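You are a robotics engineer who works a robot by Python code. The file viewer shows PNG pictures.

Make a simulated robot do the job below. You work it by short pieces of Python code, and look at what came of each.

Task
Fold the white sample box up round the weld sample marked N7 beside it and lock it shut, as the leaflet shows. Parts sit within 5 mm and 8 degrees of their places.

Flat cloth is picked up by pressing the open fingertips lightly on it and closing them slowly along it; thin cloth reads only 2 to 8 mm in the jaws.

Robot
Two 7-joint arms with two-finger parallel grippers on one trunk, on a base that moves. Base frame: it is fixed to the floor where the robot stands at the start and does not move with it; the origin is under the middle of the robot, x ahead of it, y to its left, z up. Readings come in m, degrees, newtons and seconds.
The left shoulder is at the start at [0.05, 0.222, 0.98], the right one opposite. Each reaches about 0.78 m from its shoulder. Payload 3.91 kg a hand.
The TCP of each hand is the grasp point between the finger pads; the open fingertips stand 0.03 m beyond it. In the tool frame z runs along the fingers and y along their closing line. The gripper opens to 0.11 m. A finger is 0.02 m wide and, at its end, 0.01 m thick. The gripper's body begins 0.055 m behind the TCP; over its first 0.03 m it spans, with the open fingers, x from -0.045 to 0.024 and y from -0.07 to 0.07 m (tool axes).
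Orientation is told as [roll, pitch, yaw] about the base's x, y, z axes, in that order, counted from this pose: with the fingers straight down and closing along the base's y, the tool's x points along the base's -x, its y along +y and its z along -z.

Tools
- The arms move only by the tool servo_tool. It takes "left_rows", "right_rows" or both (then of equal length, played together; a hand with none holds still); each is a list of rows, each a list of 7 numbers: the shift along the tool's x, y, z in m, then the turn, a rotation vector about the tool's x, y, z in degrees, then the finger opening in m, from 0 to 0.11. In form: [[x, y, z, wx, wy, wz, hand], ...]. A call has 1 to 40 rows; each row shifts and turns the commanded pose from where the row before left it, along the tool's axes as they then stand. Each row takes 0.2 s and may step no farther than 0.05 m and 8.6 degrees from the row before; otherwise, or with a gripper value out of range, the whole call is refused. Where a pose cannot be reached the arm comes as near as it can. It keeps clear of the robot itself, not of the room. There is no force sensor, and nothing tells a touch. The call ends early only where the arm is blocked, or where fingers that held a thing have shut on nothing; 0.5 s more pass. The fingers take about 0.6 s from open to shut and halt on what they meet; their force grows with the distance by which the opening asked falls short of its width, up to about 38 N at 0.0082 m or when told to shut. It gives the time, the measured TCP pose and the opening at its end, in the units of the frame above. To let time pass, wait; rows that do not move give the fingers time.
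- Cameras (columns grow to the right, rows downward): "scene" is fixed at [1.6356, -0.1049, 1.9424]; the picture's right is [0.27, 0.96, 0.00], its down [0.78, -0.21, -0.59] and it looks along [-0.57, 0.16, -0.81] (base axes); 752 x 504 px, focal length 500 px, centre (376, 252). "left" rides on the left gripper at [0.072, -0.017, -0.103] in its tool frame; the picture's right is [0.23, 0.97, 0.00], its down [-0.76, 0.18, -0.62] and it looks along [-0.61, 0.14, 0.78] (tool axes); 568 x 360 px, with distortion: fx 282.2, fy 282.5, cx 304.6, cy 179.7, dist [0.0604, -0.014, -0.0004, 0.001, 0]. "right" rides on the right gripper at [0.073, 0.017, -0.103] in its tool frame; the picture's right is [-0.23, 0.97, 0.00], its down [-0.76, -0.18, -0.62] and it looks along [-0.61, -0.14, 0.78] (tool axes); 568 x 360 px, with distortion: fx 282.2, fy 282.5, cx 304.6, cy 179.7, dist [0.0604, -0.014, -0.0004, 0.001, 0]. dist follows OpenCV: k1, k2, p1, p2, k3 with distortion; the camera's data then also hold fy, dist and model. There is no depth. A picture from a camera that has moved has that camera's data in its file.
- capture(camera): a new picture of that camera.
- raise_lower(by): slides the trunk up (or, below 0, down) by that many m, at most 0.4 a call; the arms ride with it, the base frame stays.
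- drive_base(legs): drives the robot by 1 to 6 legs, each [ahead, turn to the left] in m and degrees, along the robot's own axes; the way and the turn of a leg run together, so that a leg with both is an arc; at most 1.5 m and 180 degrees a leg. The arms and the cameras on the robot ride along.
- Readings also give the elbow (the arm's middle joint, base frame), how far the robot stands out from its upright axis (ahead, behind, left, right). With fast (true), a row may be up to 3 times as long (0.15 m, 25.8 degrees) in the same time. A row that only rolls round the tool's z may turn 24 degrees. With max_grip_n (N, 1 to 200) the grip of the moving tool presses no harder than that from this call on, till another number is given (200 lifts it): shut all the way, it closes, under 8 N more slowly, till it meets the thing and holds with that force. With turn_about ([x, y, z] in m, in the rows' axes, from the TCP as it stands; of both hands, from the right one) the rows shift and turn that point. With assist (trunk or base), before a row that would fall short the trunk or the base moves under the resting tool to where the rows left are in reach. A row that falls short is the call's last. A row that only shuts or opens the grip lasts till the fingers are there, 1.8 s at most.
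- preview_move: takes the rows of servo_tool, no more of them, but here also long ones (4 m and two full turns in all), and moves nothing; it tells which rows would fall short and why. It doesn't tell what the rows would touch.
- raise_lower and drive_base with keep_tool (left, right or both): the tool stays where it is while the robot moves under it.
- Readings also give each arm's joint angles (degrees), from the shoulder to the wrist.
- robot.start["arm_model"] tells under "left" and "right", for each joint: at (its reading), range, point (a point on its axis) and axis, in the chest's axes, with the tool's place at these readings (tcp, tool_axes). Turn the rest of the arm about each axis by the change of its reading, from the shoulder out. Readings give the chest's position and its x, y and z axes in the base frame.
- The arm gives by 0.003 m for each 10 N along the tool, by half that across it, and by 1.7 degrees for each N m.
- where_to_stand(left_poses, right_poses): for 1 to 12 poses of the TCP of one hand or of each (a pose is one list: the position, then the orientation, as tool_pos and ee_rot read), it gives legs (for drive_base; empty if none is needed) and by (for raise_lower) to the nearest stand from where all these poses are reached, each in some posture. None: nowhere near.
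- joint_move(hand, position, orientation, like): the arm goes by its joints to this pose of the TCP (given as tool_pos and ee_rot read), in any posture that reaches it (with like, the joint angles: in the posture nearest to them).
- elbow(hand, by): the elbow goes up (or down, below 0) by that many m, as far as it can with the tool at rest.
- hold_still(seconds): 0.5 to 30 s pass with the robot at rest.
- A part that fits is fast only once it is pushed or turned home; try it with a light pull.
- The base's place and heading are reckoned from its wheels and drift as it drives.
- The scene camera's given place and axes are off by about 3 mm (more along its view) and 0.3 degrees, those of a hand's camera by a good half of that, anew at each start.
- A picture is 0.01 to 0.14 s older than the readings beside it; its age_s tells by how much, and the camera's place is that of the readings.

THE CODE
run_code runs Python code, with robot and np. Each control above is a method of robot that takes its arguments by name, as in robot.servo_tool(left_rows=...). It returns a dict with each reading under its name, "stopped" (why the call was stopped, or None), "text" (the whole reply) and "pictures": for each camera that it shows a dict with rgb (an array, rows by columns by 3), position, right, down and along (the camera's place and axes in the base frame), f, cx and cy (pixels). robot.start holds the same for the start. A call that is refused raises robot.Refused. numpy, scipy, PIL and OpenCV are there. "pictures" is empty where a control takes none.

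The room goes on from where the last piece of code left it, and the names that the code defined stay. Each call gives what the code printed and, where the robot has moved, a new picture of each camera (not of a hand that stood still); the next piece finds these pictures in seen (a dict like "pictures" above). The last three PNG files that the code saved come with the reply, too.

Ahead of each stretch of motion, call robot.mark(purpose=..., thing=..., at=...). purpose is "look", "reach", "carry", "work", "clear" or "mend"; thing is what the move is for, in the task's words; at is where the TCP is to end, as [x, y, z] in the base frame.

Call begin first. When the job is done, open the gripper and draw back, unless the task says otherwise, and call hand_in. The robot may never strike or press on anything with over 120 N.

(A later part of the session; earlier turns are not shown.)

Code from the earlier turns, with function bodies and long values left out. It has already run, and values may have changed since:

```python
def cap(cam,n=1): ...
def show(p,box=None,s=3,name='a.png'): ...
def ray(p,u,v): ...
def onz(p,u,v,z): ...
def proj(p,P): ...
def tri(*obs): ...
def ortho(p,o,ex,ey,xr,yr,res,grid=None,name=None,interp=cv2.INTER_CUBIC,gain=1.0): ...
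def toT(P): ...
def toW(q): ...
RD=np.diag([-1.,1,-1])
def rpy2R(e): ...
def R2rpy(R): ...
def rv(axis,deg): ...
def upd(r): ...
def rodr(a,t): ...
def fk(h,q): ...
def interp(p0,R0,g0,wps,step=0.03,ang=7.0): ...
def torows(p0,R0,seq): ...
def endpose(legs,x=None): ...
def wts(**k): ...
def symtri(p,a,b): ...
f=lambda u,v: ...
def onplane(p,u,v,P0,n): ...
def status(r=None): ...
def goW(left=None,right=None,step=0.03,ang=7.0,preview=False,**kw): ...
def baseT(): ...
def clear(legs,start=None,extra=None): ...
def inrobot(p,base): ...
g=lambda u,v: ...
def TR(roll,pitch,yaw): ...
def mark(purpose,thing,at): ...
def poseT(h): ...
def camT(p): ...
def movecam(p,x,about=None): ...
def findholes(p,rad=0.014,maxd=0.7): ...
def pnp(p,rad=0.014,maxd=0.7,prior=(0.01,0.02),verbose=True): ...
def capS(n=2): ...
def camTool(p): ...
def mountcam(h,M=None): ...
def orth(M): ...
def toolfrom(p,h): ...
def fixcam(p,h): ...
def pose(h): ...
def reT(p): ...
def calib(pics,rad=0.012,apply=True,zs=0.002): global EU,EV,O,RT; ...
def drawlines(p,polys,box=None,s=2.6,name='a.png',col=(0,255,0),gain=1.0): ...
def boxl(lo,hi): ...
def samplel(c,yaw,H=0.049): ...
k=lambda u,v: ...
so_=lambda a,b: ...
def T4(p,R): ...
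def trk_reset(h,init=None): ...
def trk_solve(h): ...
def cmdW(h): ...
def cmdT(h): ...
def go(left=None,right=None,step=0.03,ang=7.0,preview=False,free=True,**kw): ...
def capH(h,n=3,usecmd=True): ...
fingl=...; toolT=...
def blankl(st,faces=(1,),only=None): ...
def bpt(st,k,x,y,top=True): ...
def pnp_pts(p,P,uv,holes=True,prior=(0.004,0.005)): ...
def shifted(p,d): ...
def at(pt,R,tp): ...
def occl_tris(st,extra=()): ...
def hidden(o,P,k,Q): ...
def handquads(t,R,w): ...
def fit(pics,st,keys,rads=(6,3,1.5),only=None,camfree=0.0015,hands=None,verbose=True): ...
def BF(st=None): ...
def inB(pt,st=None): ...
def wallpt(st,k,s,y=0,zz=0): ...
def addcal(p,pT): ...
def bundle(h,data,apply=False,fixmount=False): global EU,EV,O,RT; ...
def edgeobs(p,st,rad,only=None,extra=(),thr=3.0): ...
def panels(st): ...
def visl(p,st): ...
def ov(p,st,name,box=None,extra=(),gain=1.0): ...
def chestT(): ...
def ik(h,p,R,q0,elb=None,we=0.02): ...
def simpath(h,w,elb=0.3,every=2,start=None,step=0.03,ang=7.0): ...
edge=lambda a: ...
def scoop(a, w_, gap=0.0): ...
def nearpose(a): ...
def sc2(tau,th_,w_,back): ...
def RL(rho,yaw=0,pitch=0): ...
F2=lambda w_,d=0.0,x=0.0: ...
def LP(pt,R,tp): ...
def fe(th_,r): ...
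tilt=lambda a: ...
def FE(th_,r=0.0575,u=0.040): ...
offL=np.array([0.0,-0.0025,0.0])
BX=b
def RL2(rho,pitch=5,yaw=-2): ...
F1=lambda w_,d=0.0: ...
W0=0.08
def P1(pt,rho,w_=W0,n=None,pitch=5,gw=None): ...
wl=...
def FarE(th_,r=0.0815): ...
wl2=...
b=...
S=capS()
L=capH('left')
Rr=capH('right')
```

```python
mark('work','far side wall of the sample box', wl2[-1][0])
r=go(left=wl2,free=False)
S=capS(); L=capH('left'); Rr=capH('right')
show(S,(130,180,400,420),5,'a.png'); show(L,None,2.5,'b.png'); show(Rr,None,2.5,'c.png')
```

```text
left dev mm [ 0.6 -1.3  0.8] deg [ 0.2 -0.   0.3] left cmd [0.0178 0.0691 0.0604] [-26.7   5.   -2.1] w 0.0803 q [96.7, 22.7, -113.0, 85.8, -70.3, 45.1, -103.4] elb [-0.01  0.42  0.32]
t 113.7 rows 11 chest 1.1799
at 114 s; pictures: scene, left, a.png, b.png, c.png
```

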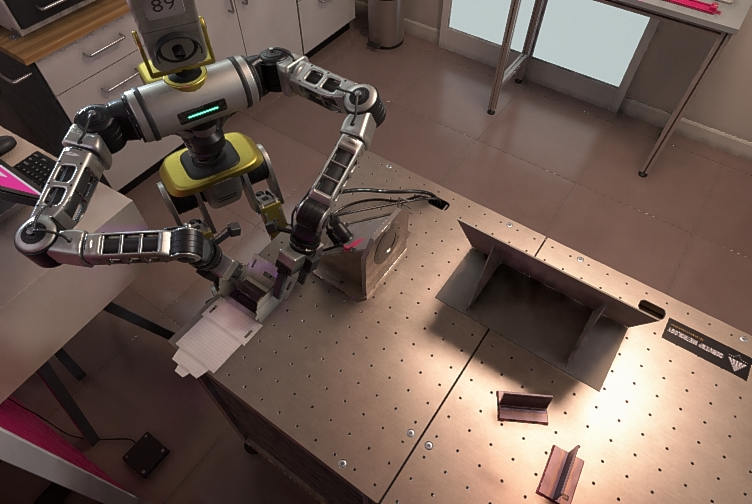

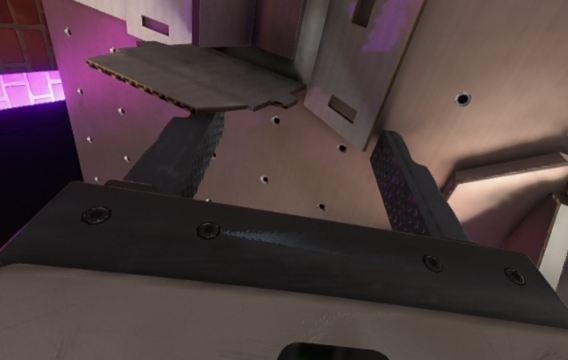

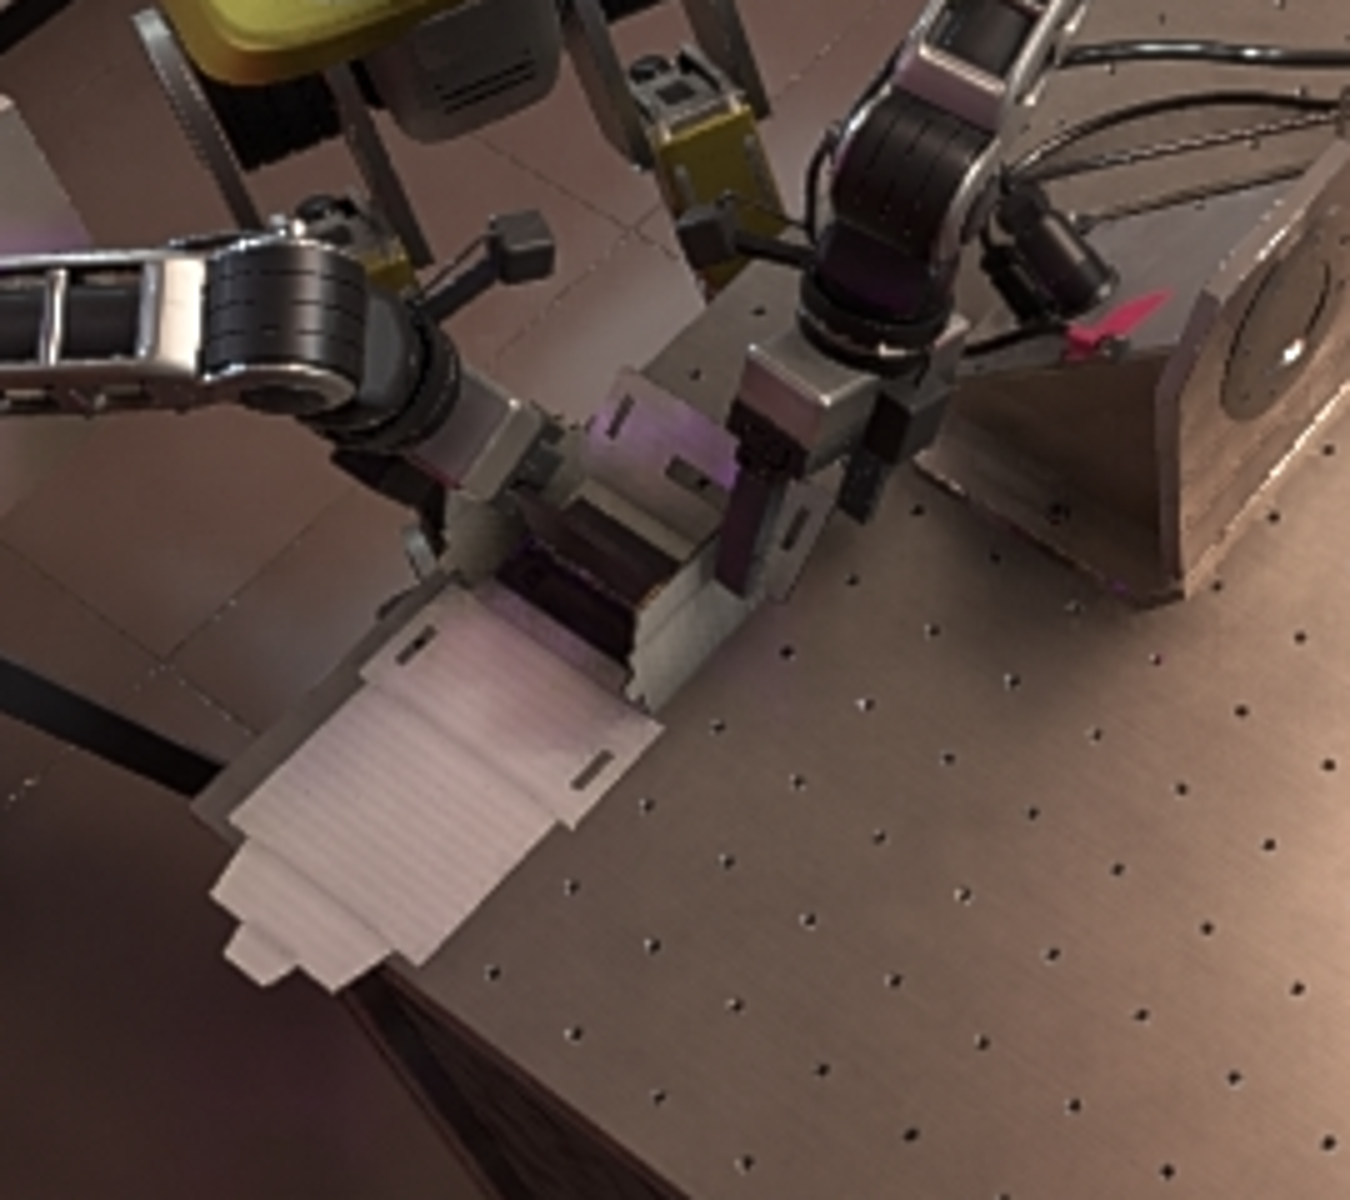

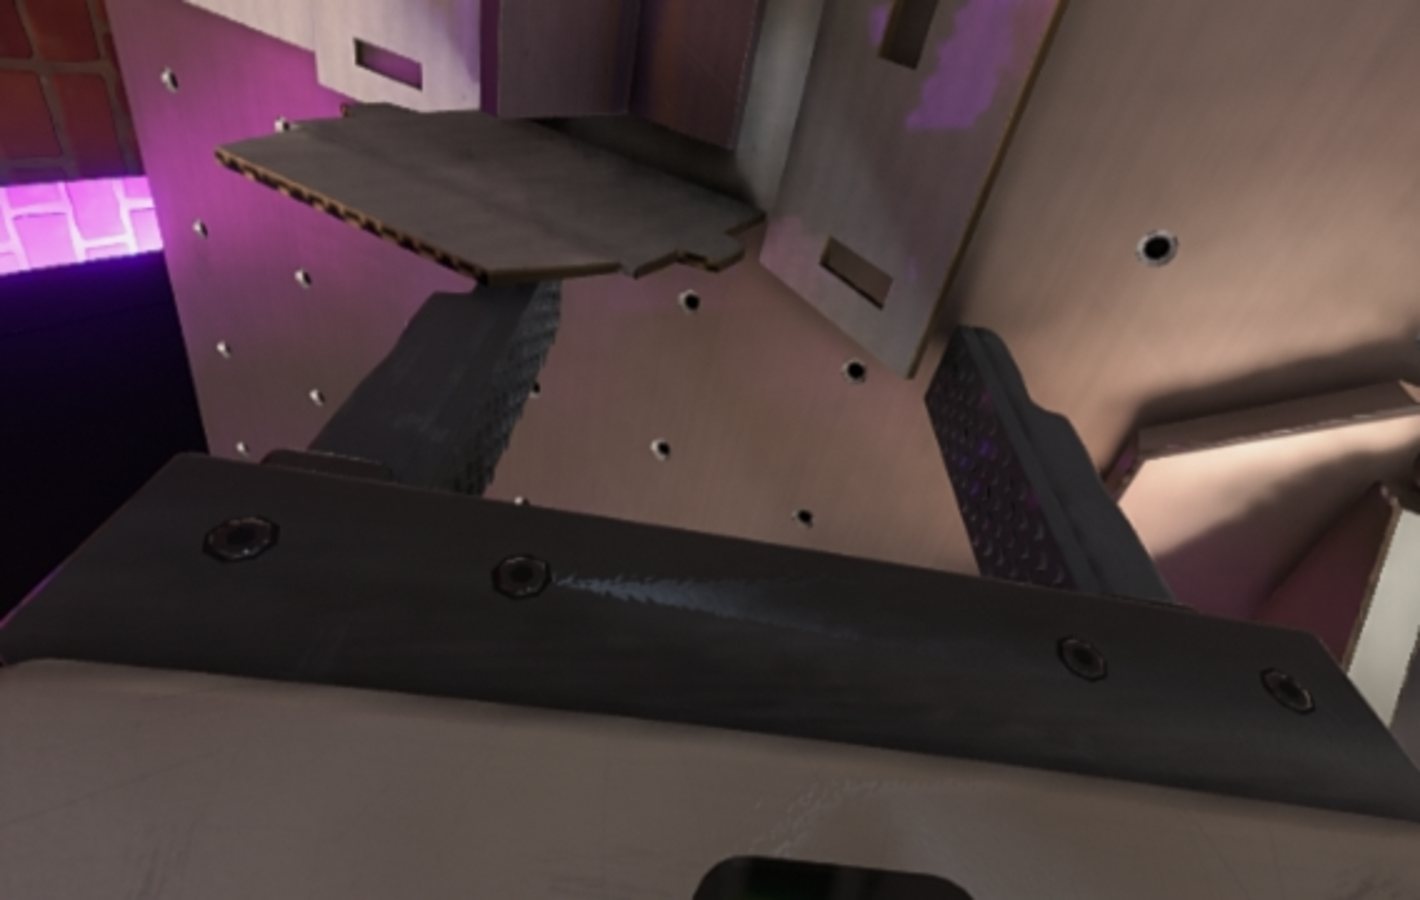

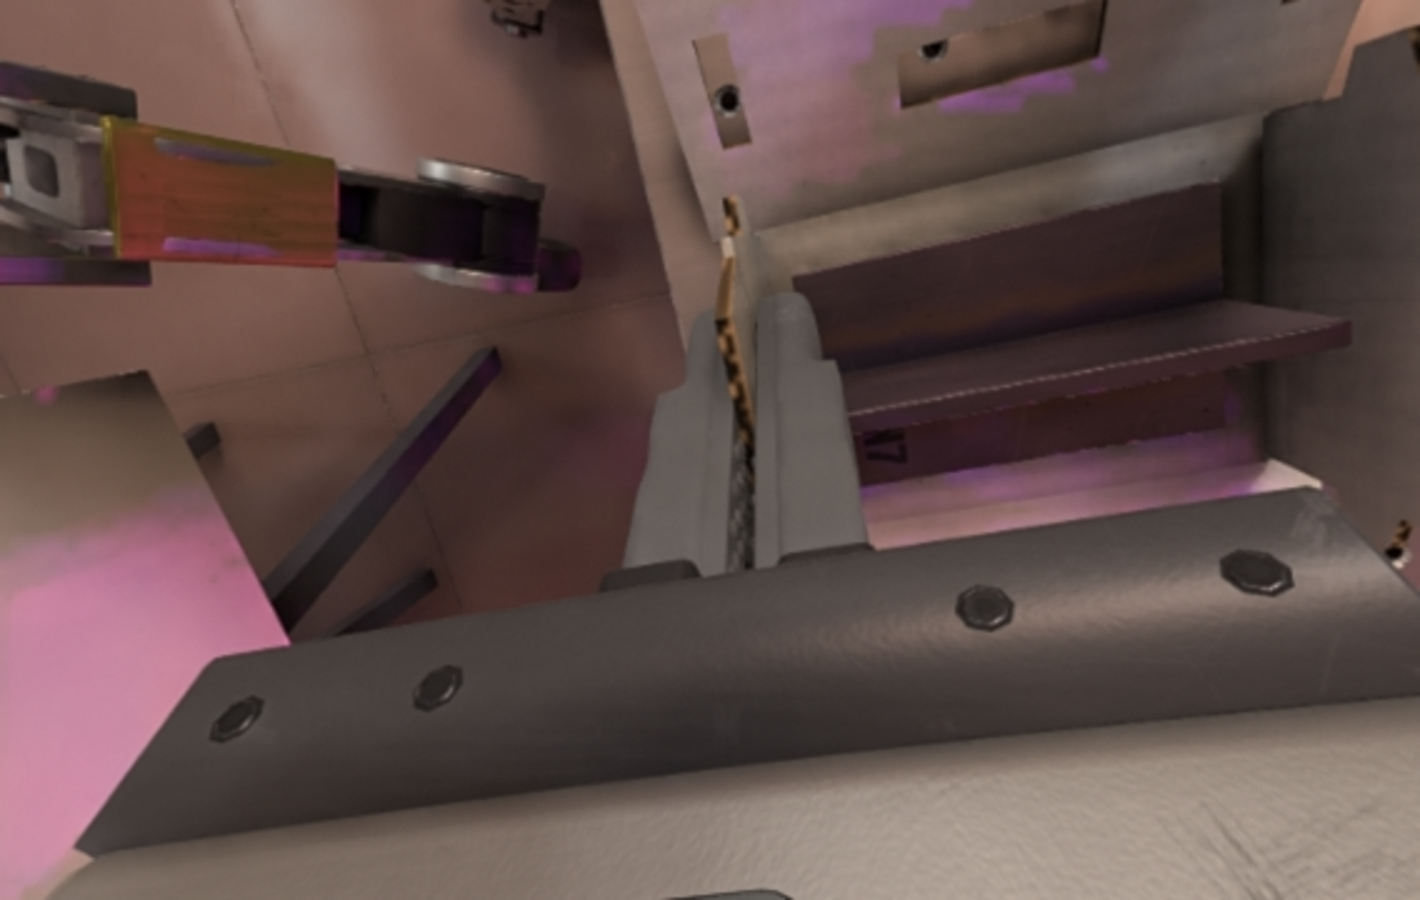

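```python
Lp,ob=pnp(L,0.008); t,R=toolT(Lp); print('true-cmd',(t-cmdT('left')[0])*1000, R2rpy(R))
st=dict(BX,far=87,dfar=3)
st,ps=fit([S,Lp,Rr],st,['u','v','yaw','far','dfar','front','near'])
ov(ps[1],st,'a.png',extra=fingl(t,R,0.08)); ov(ps[2],st,'b.png'); ov(S,st,'c.png')
c,RB=BF(st)
for tp in (F1(0.08),F2(0.08,0,0.01),F2(0.08,0,-0.01)): print(RB.T@(t+R@tp-c))
print(RB.T@(wallpt(st,'front',0.059,0,0)-c))
```

```text
holes 12 med err 0.45 bad 2 dpos mm [ 1.9205 -4.0832  2.1309] drot [0.3532 0.4612 0.2946]
true-cmd [ 1.2425 -3.1178  1.4323] [-26.3615   5.4731  -1.8113]
fit {'u': -0.0564, 'v': -0.0042, 'yaw': -0.0, 'far': 88.1, 'dfar': 0.2, 'front': 35.1, 'near': 89.6} cam mm [ 0.2 -0.5 -1.   0.5 -0.7  0.7] n 703 inl 0.94
[0.0631 0.0213 0.0537]
[0.0619 0.0931 0.0184]
[0.0818 0.0925 0.0165]
[0.     0.0908 0.0352]
at 114 s; pictures: a.png, b.png, c.png
```

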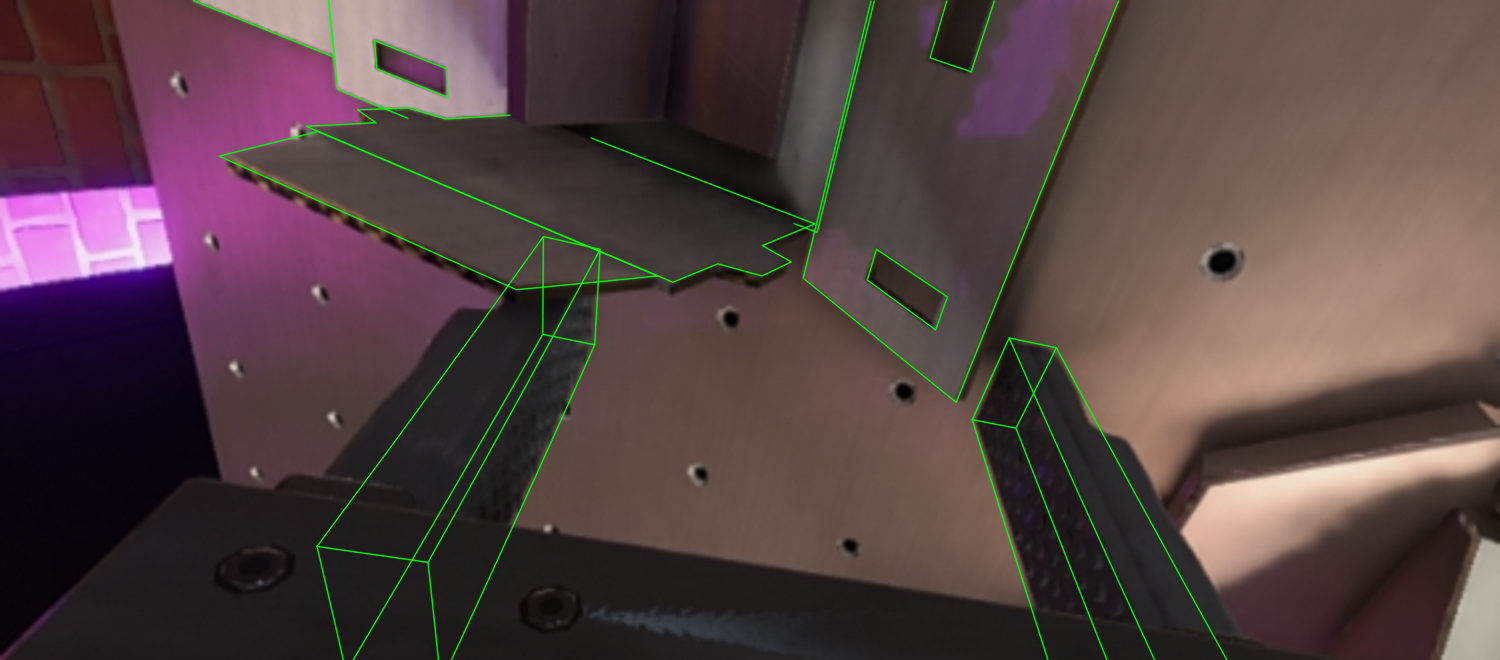

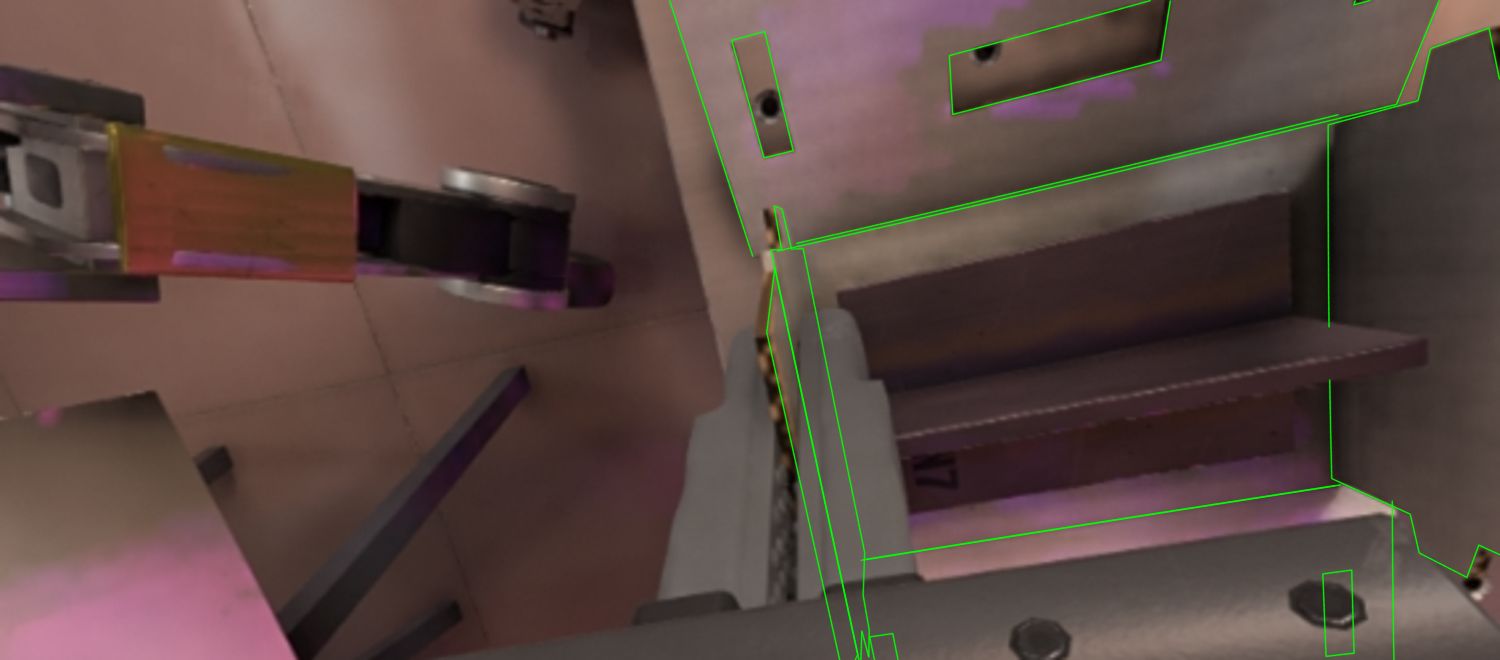

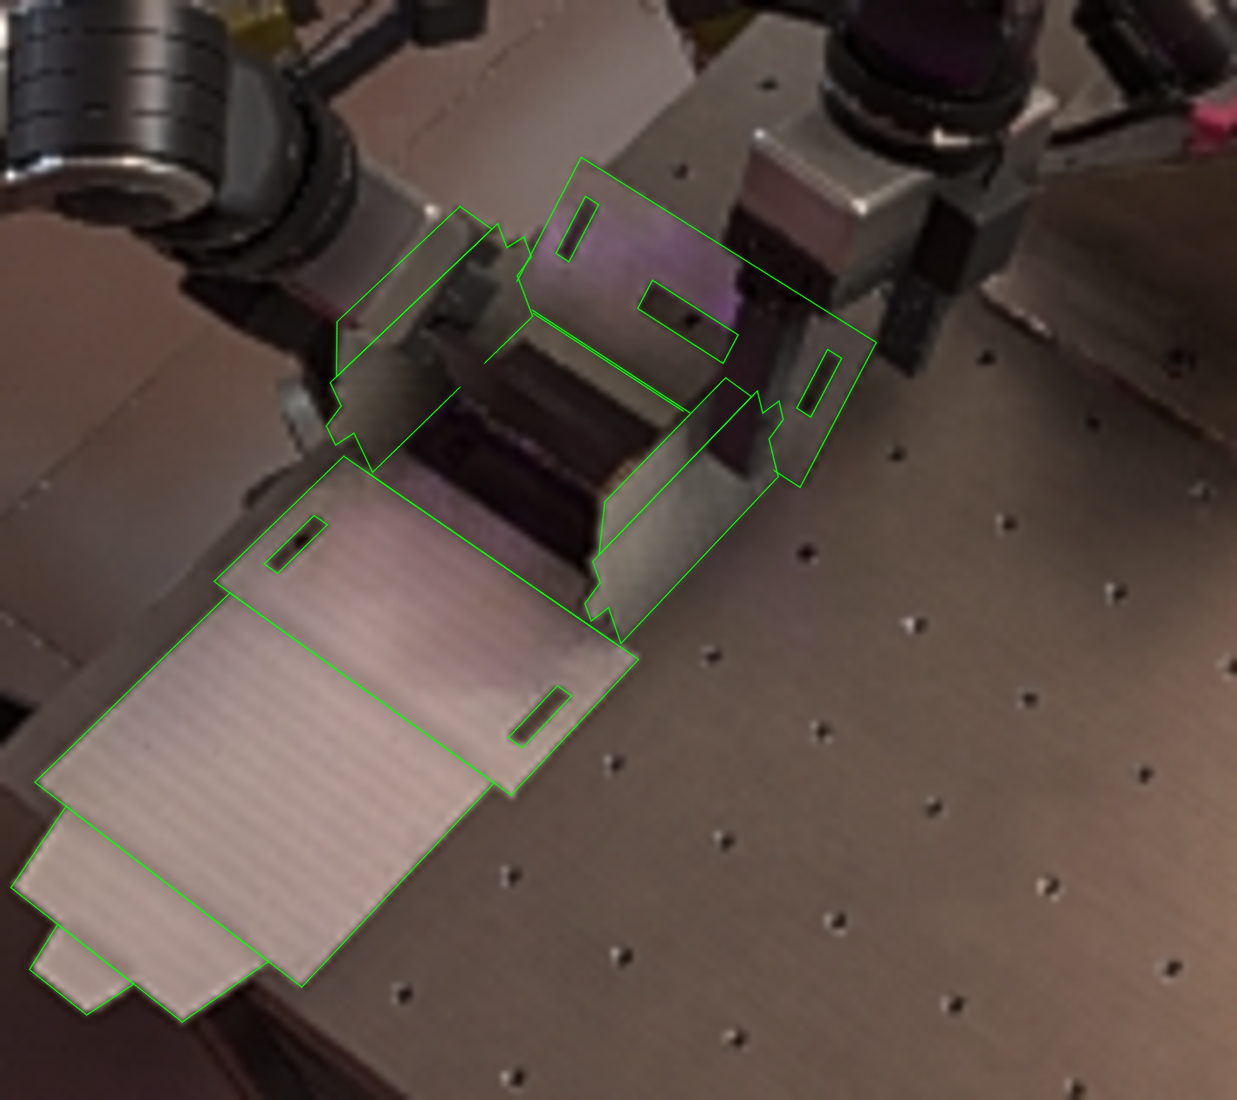

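```python
BX=st
ws=[0.075,0.070,0.065,0.060,0.055,0.050,0.045,0.040,0.036]; rs=[26.7,26,24,21.5,19.5,18,16.5,15.5,15.5]
us=[0.061,0.0605,0.060]+[0.0598]*6
gws=[0.08]+ws[:-1]
wl3=[P1([u_,0.022,0.052],r_,w_,1,gw=g_) for u_,r_,w_,g_ in zip(us,rs,ws,gws)]+[P1([0.0598,0.022,0.052],15.5,0.036,1)]
c,RB=BF()
for w,w_ in zip(wl3,ws+[0.036]):
    p=RB.T@(w[0]+offL+w[1]@F2(w_,0,0.01)-c); print(p, np.degrees(np.arctan2(p[2]-0.00125,p[1]-0.0425)).round(1), np.hypot(p[2]-0.00125,p[1]-0.0425).round(4))
if go(left=wl3,preview=True):
    mark('work','front wall of the sample box', wl3[-1][0])
    r=go(left=wl3,free=False)
    S=capS(); L=capH('left'); Rr=capH('right')
    show(S,(170,200,370,400),6,'a.png'); show(L,None,2.5,'b.png'); show(Rr,None,2.5,'c.png')
```

```text
[0.0604 0.0891 0.0184] 20.3 0.0496
[0.06   0.085  0.0214] 25.4 0.047
[0.0598 0.0814 0.0257] 32.1 0.0459
[0.0598 0.0779 0.0301] 39.2 0.0456
[0.06   0.0739 0.0337] 46.0 0.0451
[0.0601 0.0696 0.0366] 52.6 0.0445
[0.0602 0.0652 0.0393] 59.2 0.0443
[0.0602 0.0606 0.0414] 65.8 0.044
[0.0602 0.0567 0.0424] 71.0 0.0435
[0.0602 0.0567 0.0424] 71.0 0.0435
10 every row is in reach
left dev mm [ 0.8 -0.6  2.2] deg [-0.1  0.1  0.2] left cmd [0.0164 0.0452 0.0751] [-15.5   5.   -2. ] w 0.0359 q [99.0, 11.9, -112.6, 74.4, -66.4, 58.7, -103.2] elb [-0.02  0.37  0.34]
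t 116.0 rows 10 chest 1.18
at 116 s; pictures: scene, left, a.png, b.png, c.png
```

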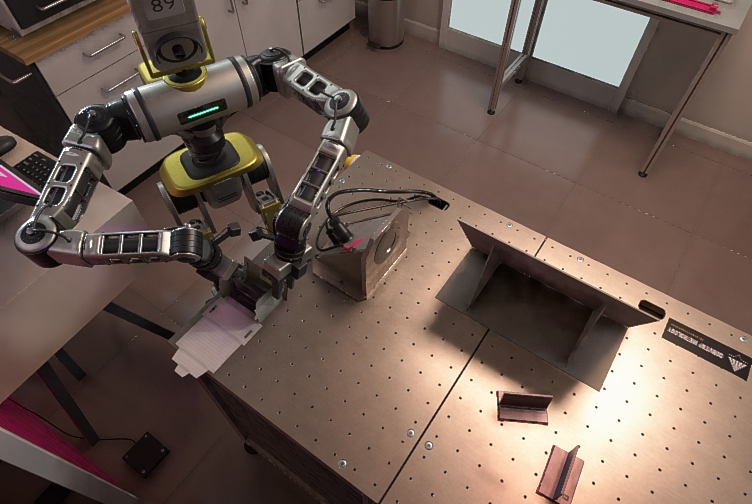

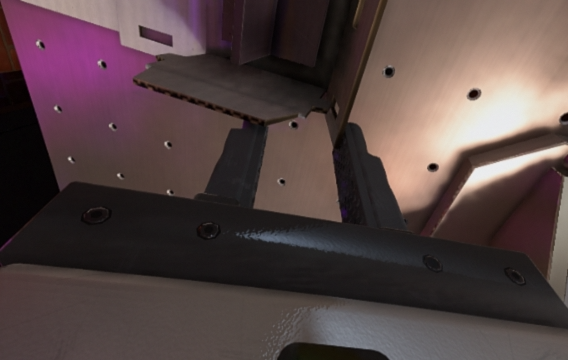

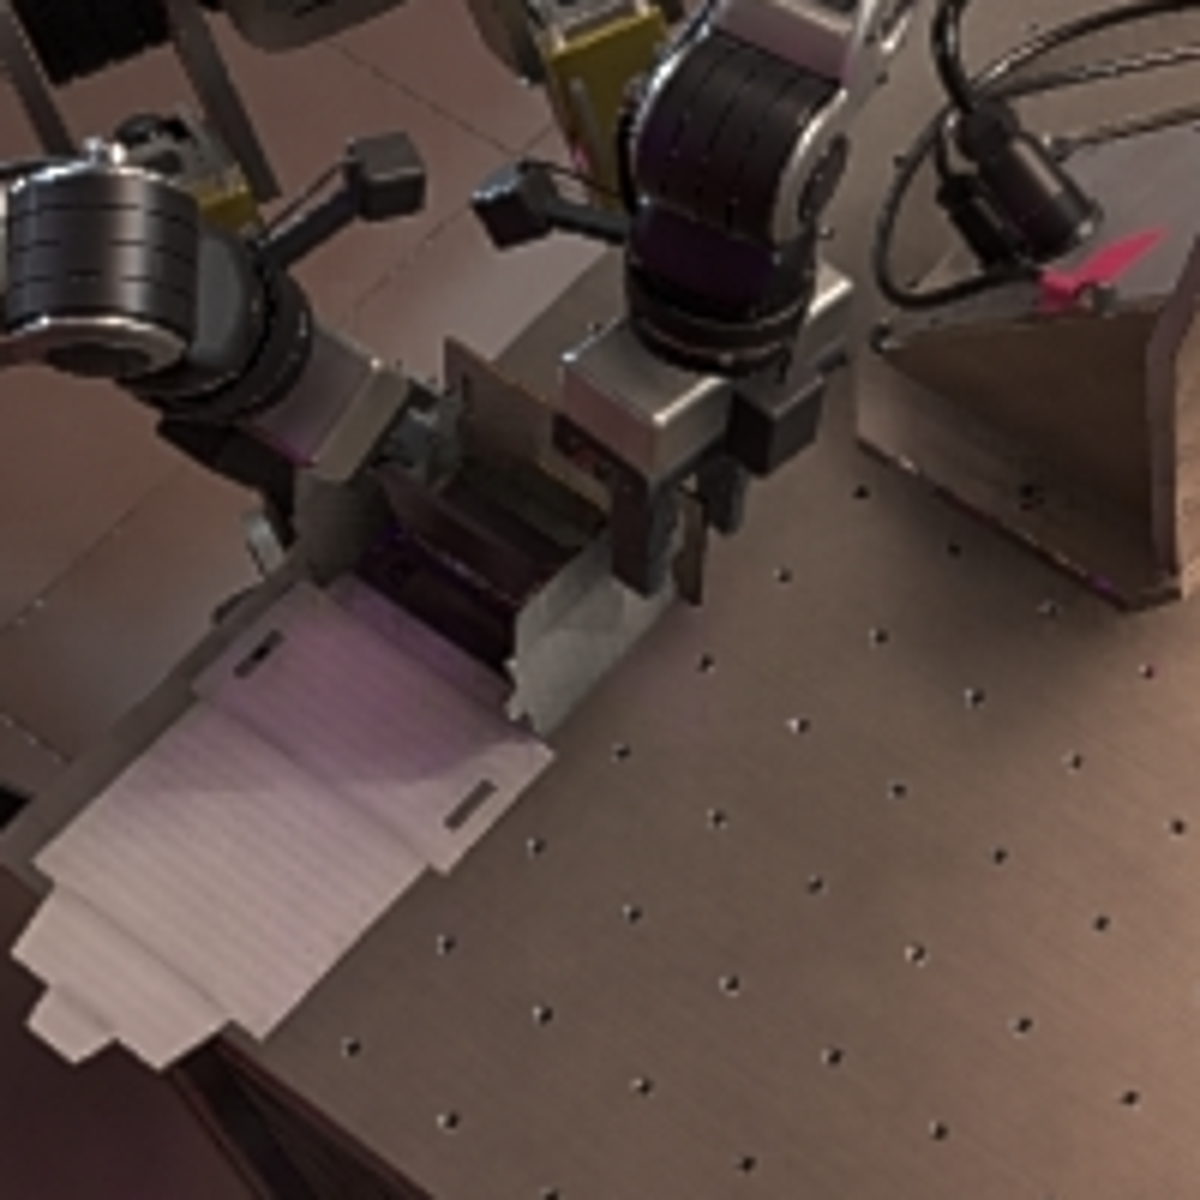

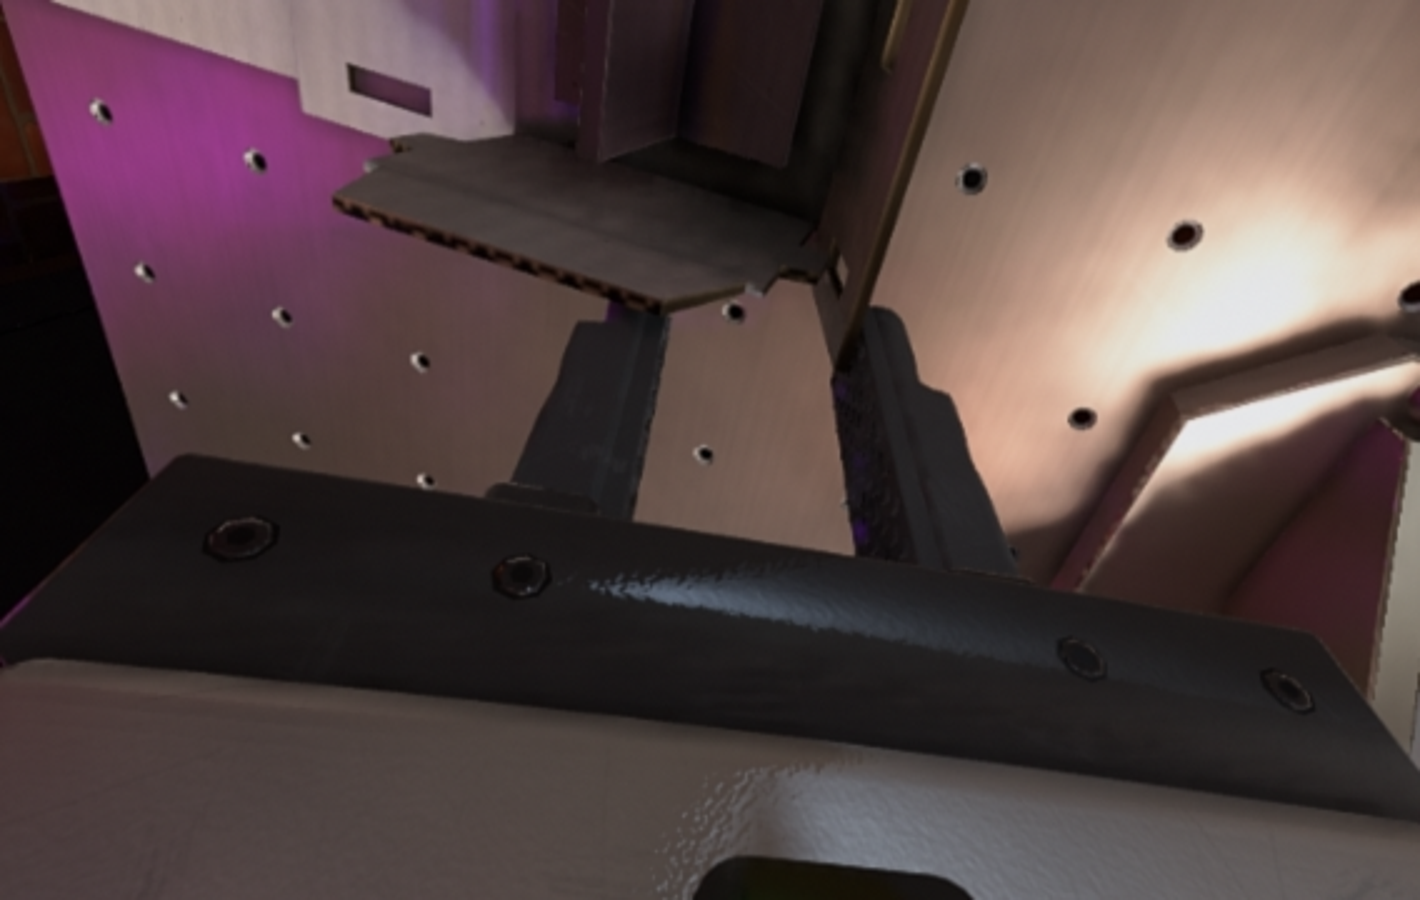

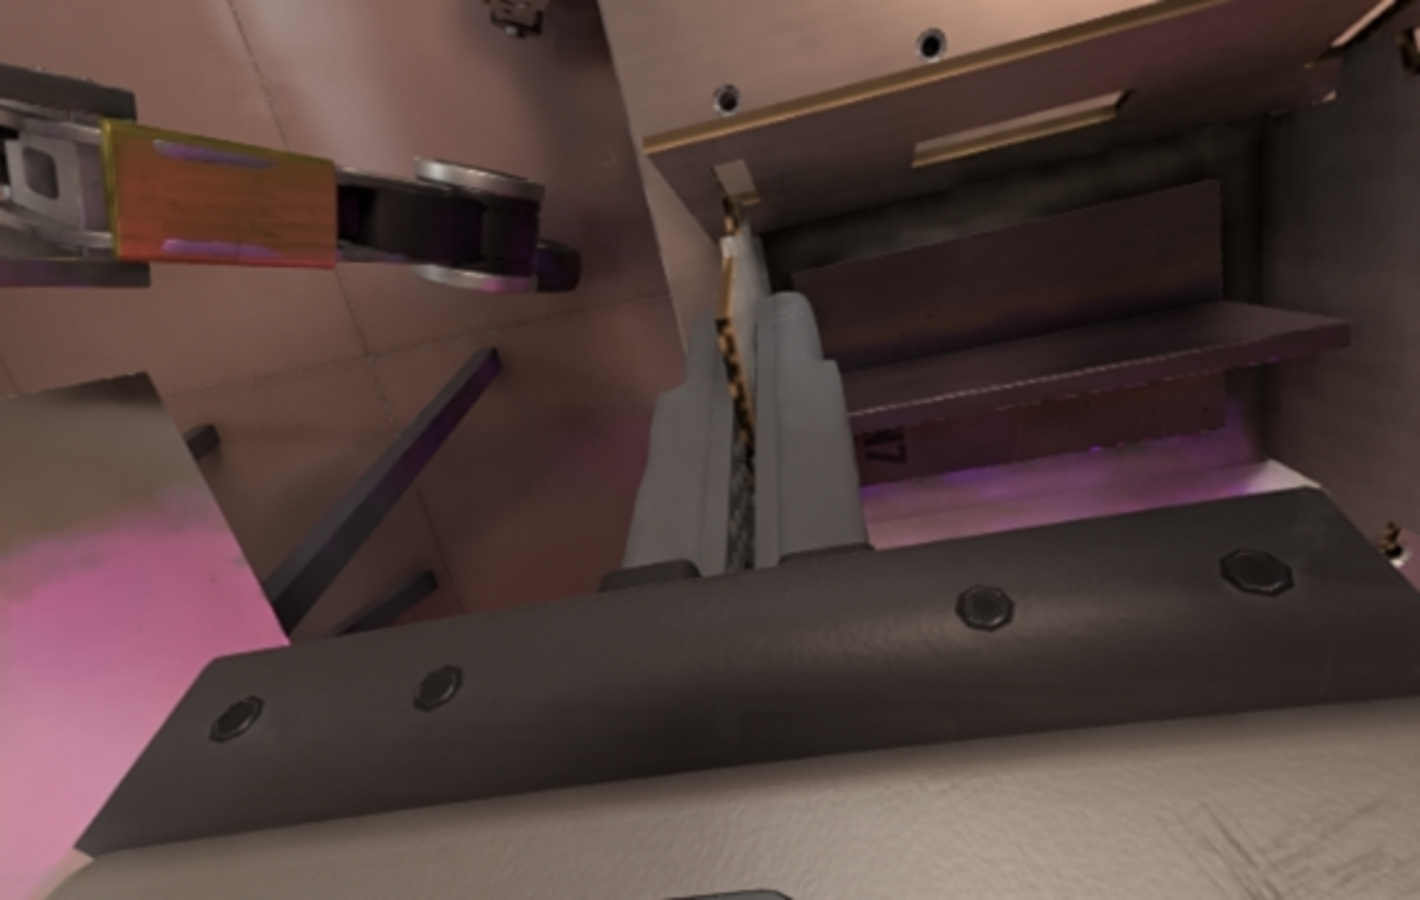

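```python
Lp,ob=pnp(L,0.008); t,R=toolT(Lp); print('true-cmd',(t-cmdT('left')[0])*1000, R2rpy(R))
st=dict(BX,far=90,dfar=0,front=72)
st,ps=fit([S,Lp,Rr],st,['u','v','yaw','far','dfar','front','near'])
ov(ps[1],st,'a.png',box=(270,60,390,160)); show(L,(270,60,390,160),10,'b.png'); show(Rr,(240,30,360,130),10,'c.png')
c,RB=BF(st)
for tp in (F1(0.036),F2(0.036,0,0.01),F2(0.036,0,-0.01)): print(RB.T@(t+R@tp-c))
for k in ('far','near'):
    print(k,[ (RB.T@(wallpt(st,k,s,0.045,zz)-c)).round(4) for s in (0.029,0.0415) for zz in (-0.00125,0.00125)])
```

```text
holes 11 med err 0.17 bad 1 dpos mm [ 2.2462 -2.0163  1.8877] drot [-0.1654  0.6426  0.1542]
true-cmd [ 1.0437 -2.1737  1.2542] [-15.6879   5.6366  -1.8734]
fit {'u': -0.0562, 'v': -0.0045, 'yaw': -0.2, 'far': 90.5, 'dfar': 0.8, 'front': 72.9, 'near': 89.8} cam mm [ 0.2 -0.5 -0.1  1.  -1.   0.3] n 700 inl 0.94
[0.0604 0.0228 0.0535]
[0.0604 0.0575 0.0438]
[0.0803 0.0569 0.0418]
far [array([0.061 , 0.045 , 0.0303]), array([0.0585, 0.045 , 0.0303]), array([0.0609, 0.045 , 0.0428]), array([0.0584, 0.045 , 0.0428])]
near [array([-0.0613, -0.045 ,  0.0303]), array([-0.0588, -0.045 ,  0.0303]), array([-0.0614, -0.045 ,  0.0428]), array([-0.0589, -0.045 ,  0.0428])]
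at 116 s; pictures: a.png, b.png, c.png
```

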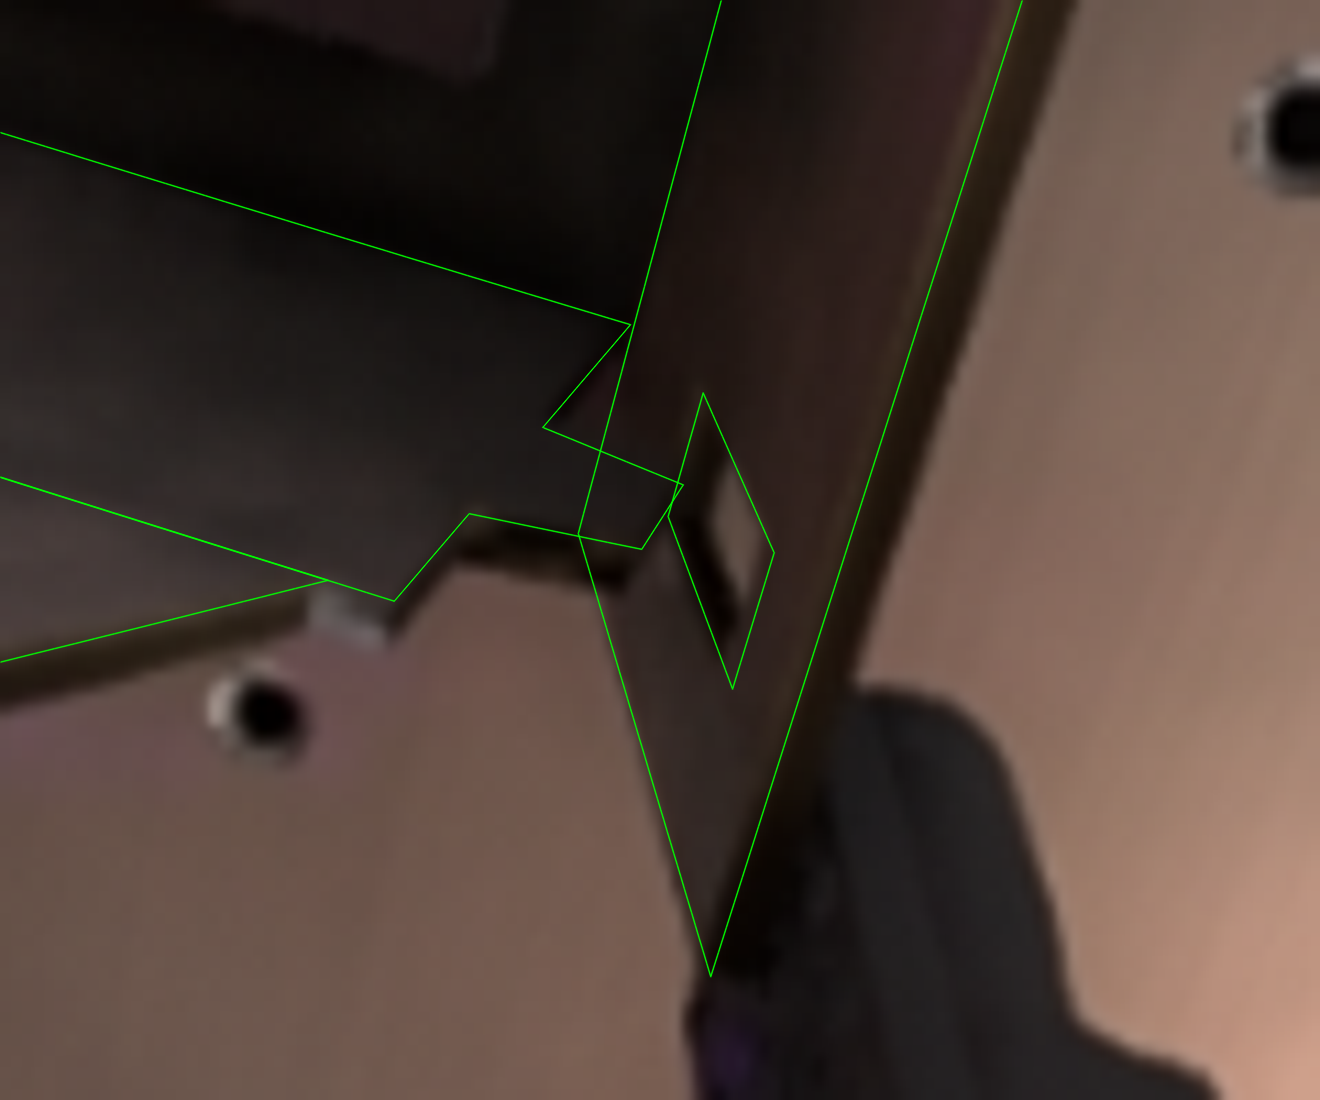

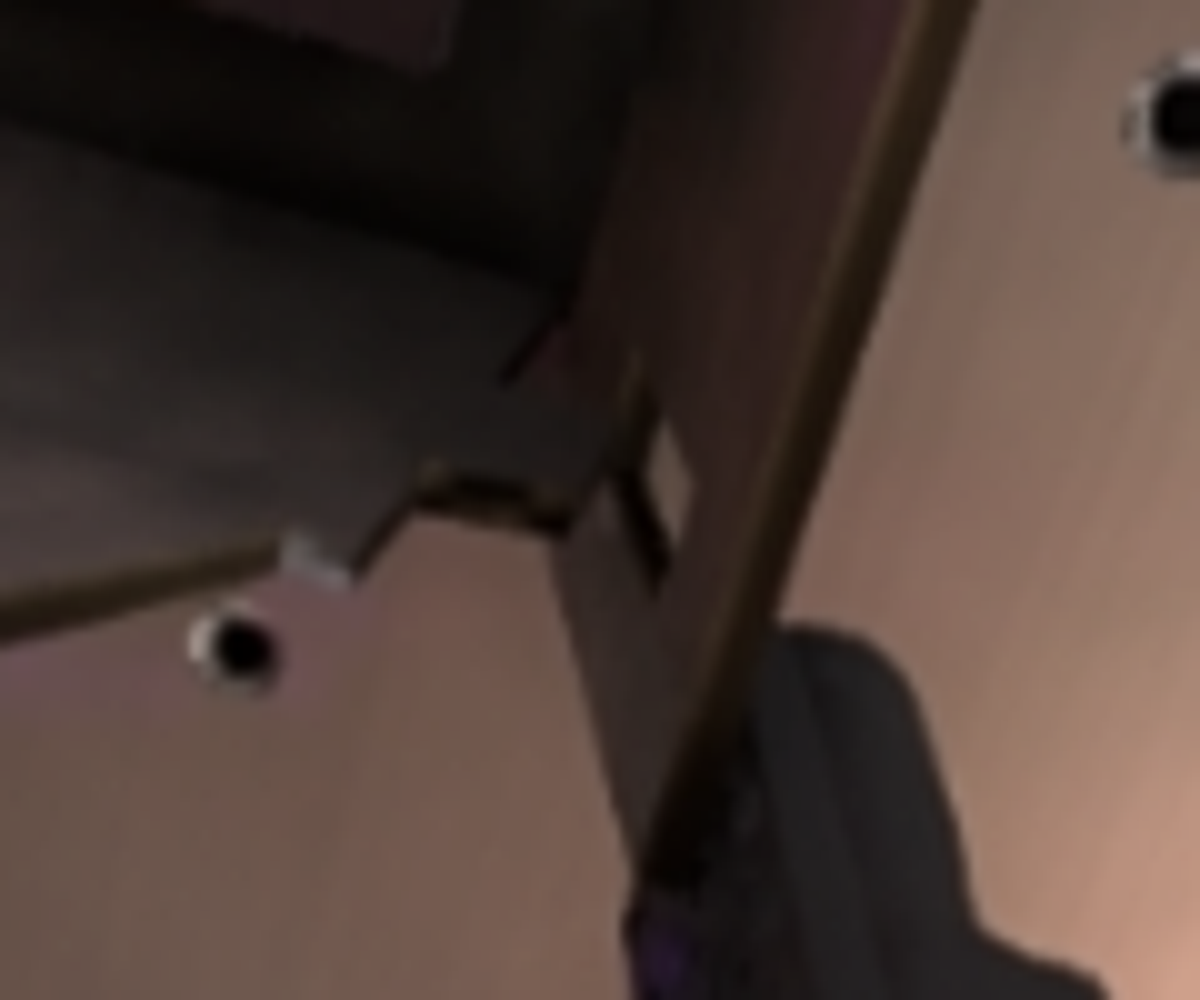

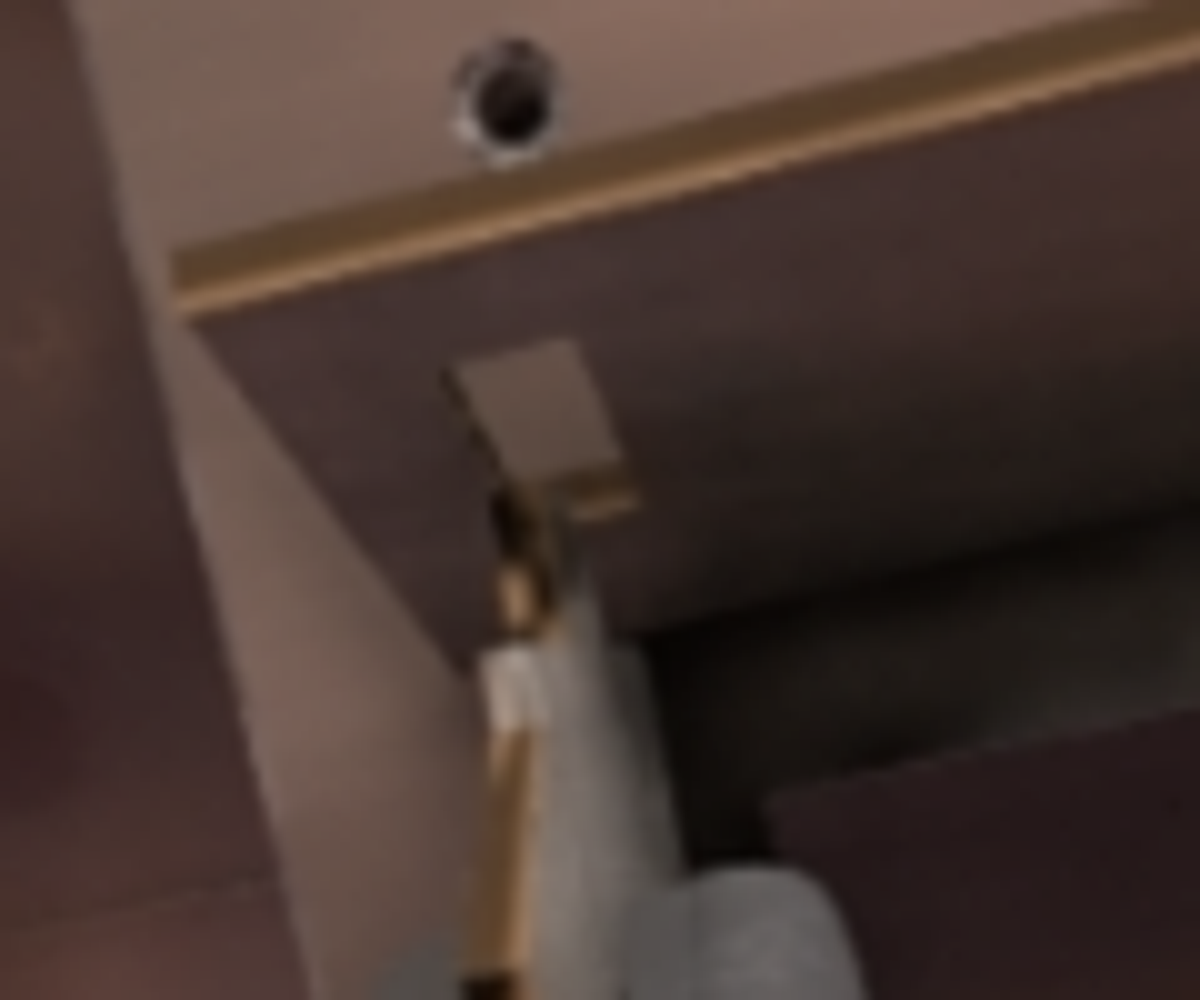

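```python
BX=st
pR,RR_=cmdT('right'); hp=inB([-0.06,0,0.00125]); Q=rv([0,1,0],1.8)
wr=[(hp+Q@(pR-hp),Q@RR_,None,2)]
pL,RL_=cmdT('left'); p2=pL+np.array([-0.0012,0,0])
wl4=[(p2,RL_,0.036,2)]+[(p2+np.array([0,-0.0002*i,0]),RL_,w_,1) for i,w_ in enumerate((0.036,0.0325,0.029,0.0255,0.022))]
mark('work','front wall onto the side-wall tabs', wl4[-1][0])
r=go(left=wl4,right=wr,free=False)
S=capS(); L=capH('left'); Rr=capH('right')
show(S,(170,200,370,400),6,'a.png'); show(L,None,2.5,'b.png'); show(Rr,None,2.5,'c.png')
```

```text
left dev mm [ 0.5 -0.3  0.9] deg [-0.1 -0.3  0.3] left cmd [0.0152 0.0444 0.0751] [-15.5   5.   -2. ] w 0.0219 q [99.3, 11.9, -112.8, 75.1, -67.0, 58.1, -102.3] elb [-0.02  0.36  0.34]
right dev mm [-0.2  0.4 -0.4] deg [ 0.1  0.1 -0.2] right cmd [-0.1147  0.0049  0.0692] [ -1.9  22.  -90.6] w 0.0021 q [77.4, 42.1, -84.2, 103.7, -80.7, 77.7, -53.6] elb [-0.35 -0.23  0.25]
t 118.0 rows 7 chest 1.18
at 118 s; pictures: scene, left, a.png, b.png, c.png
```

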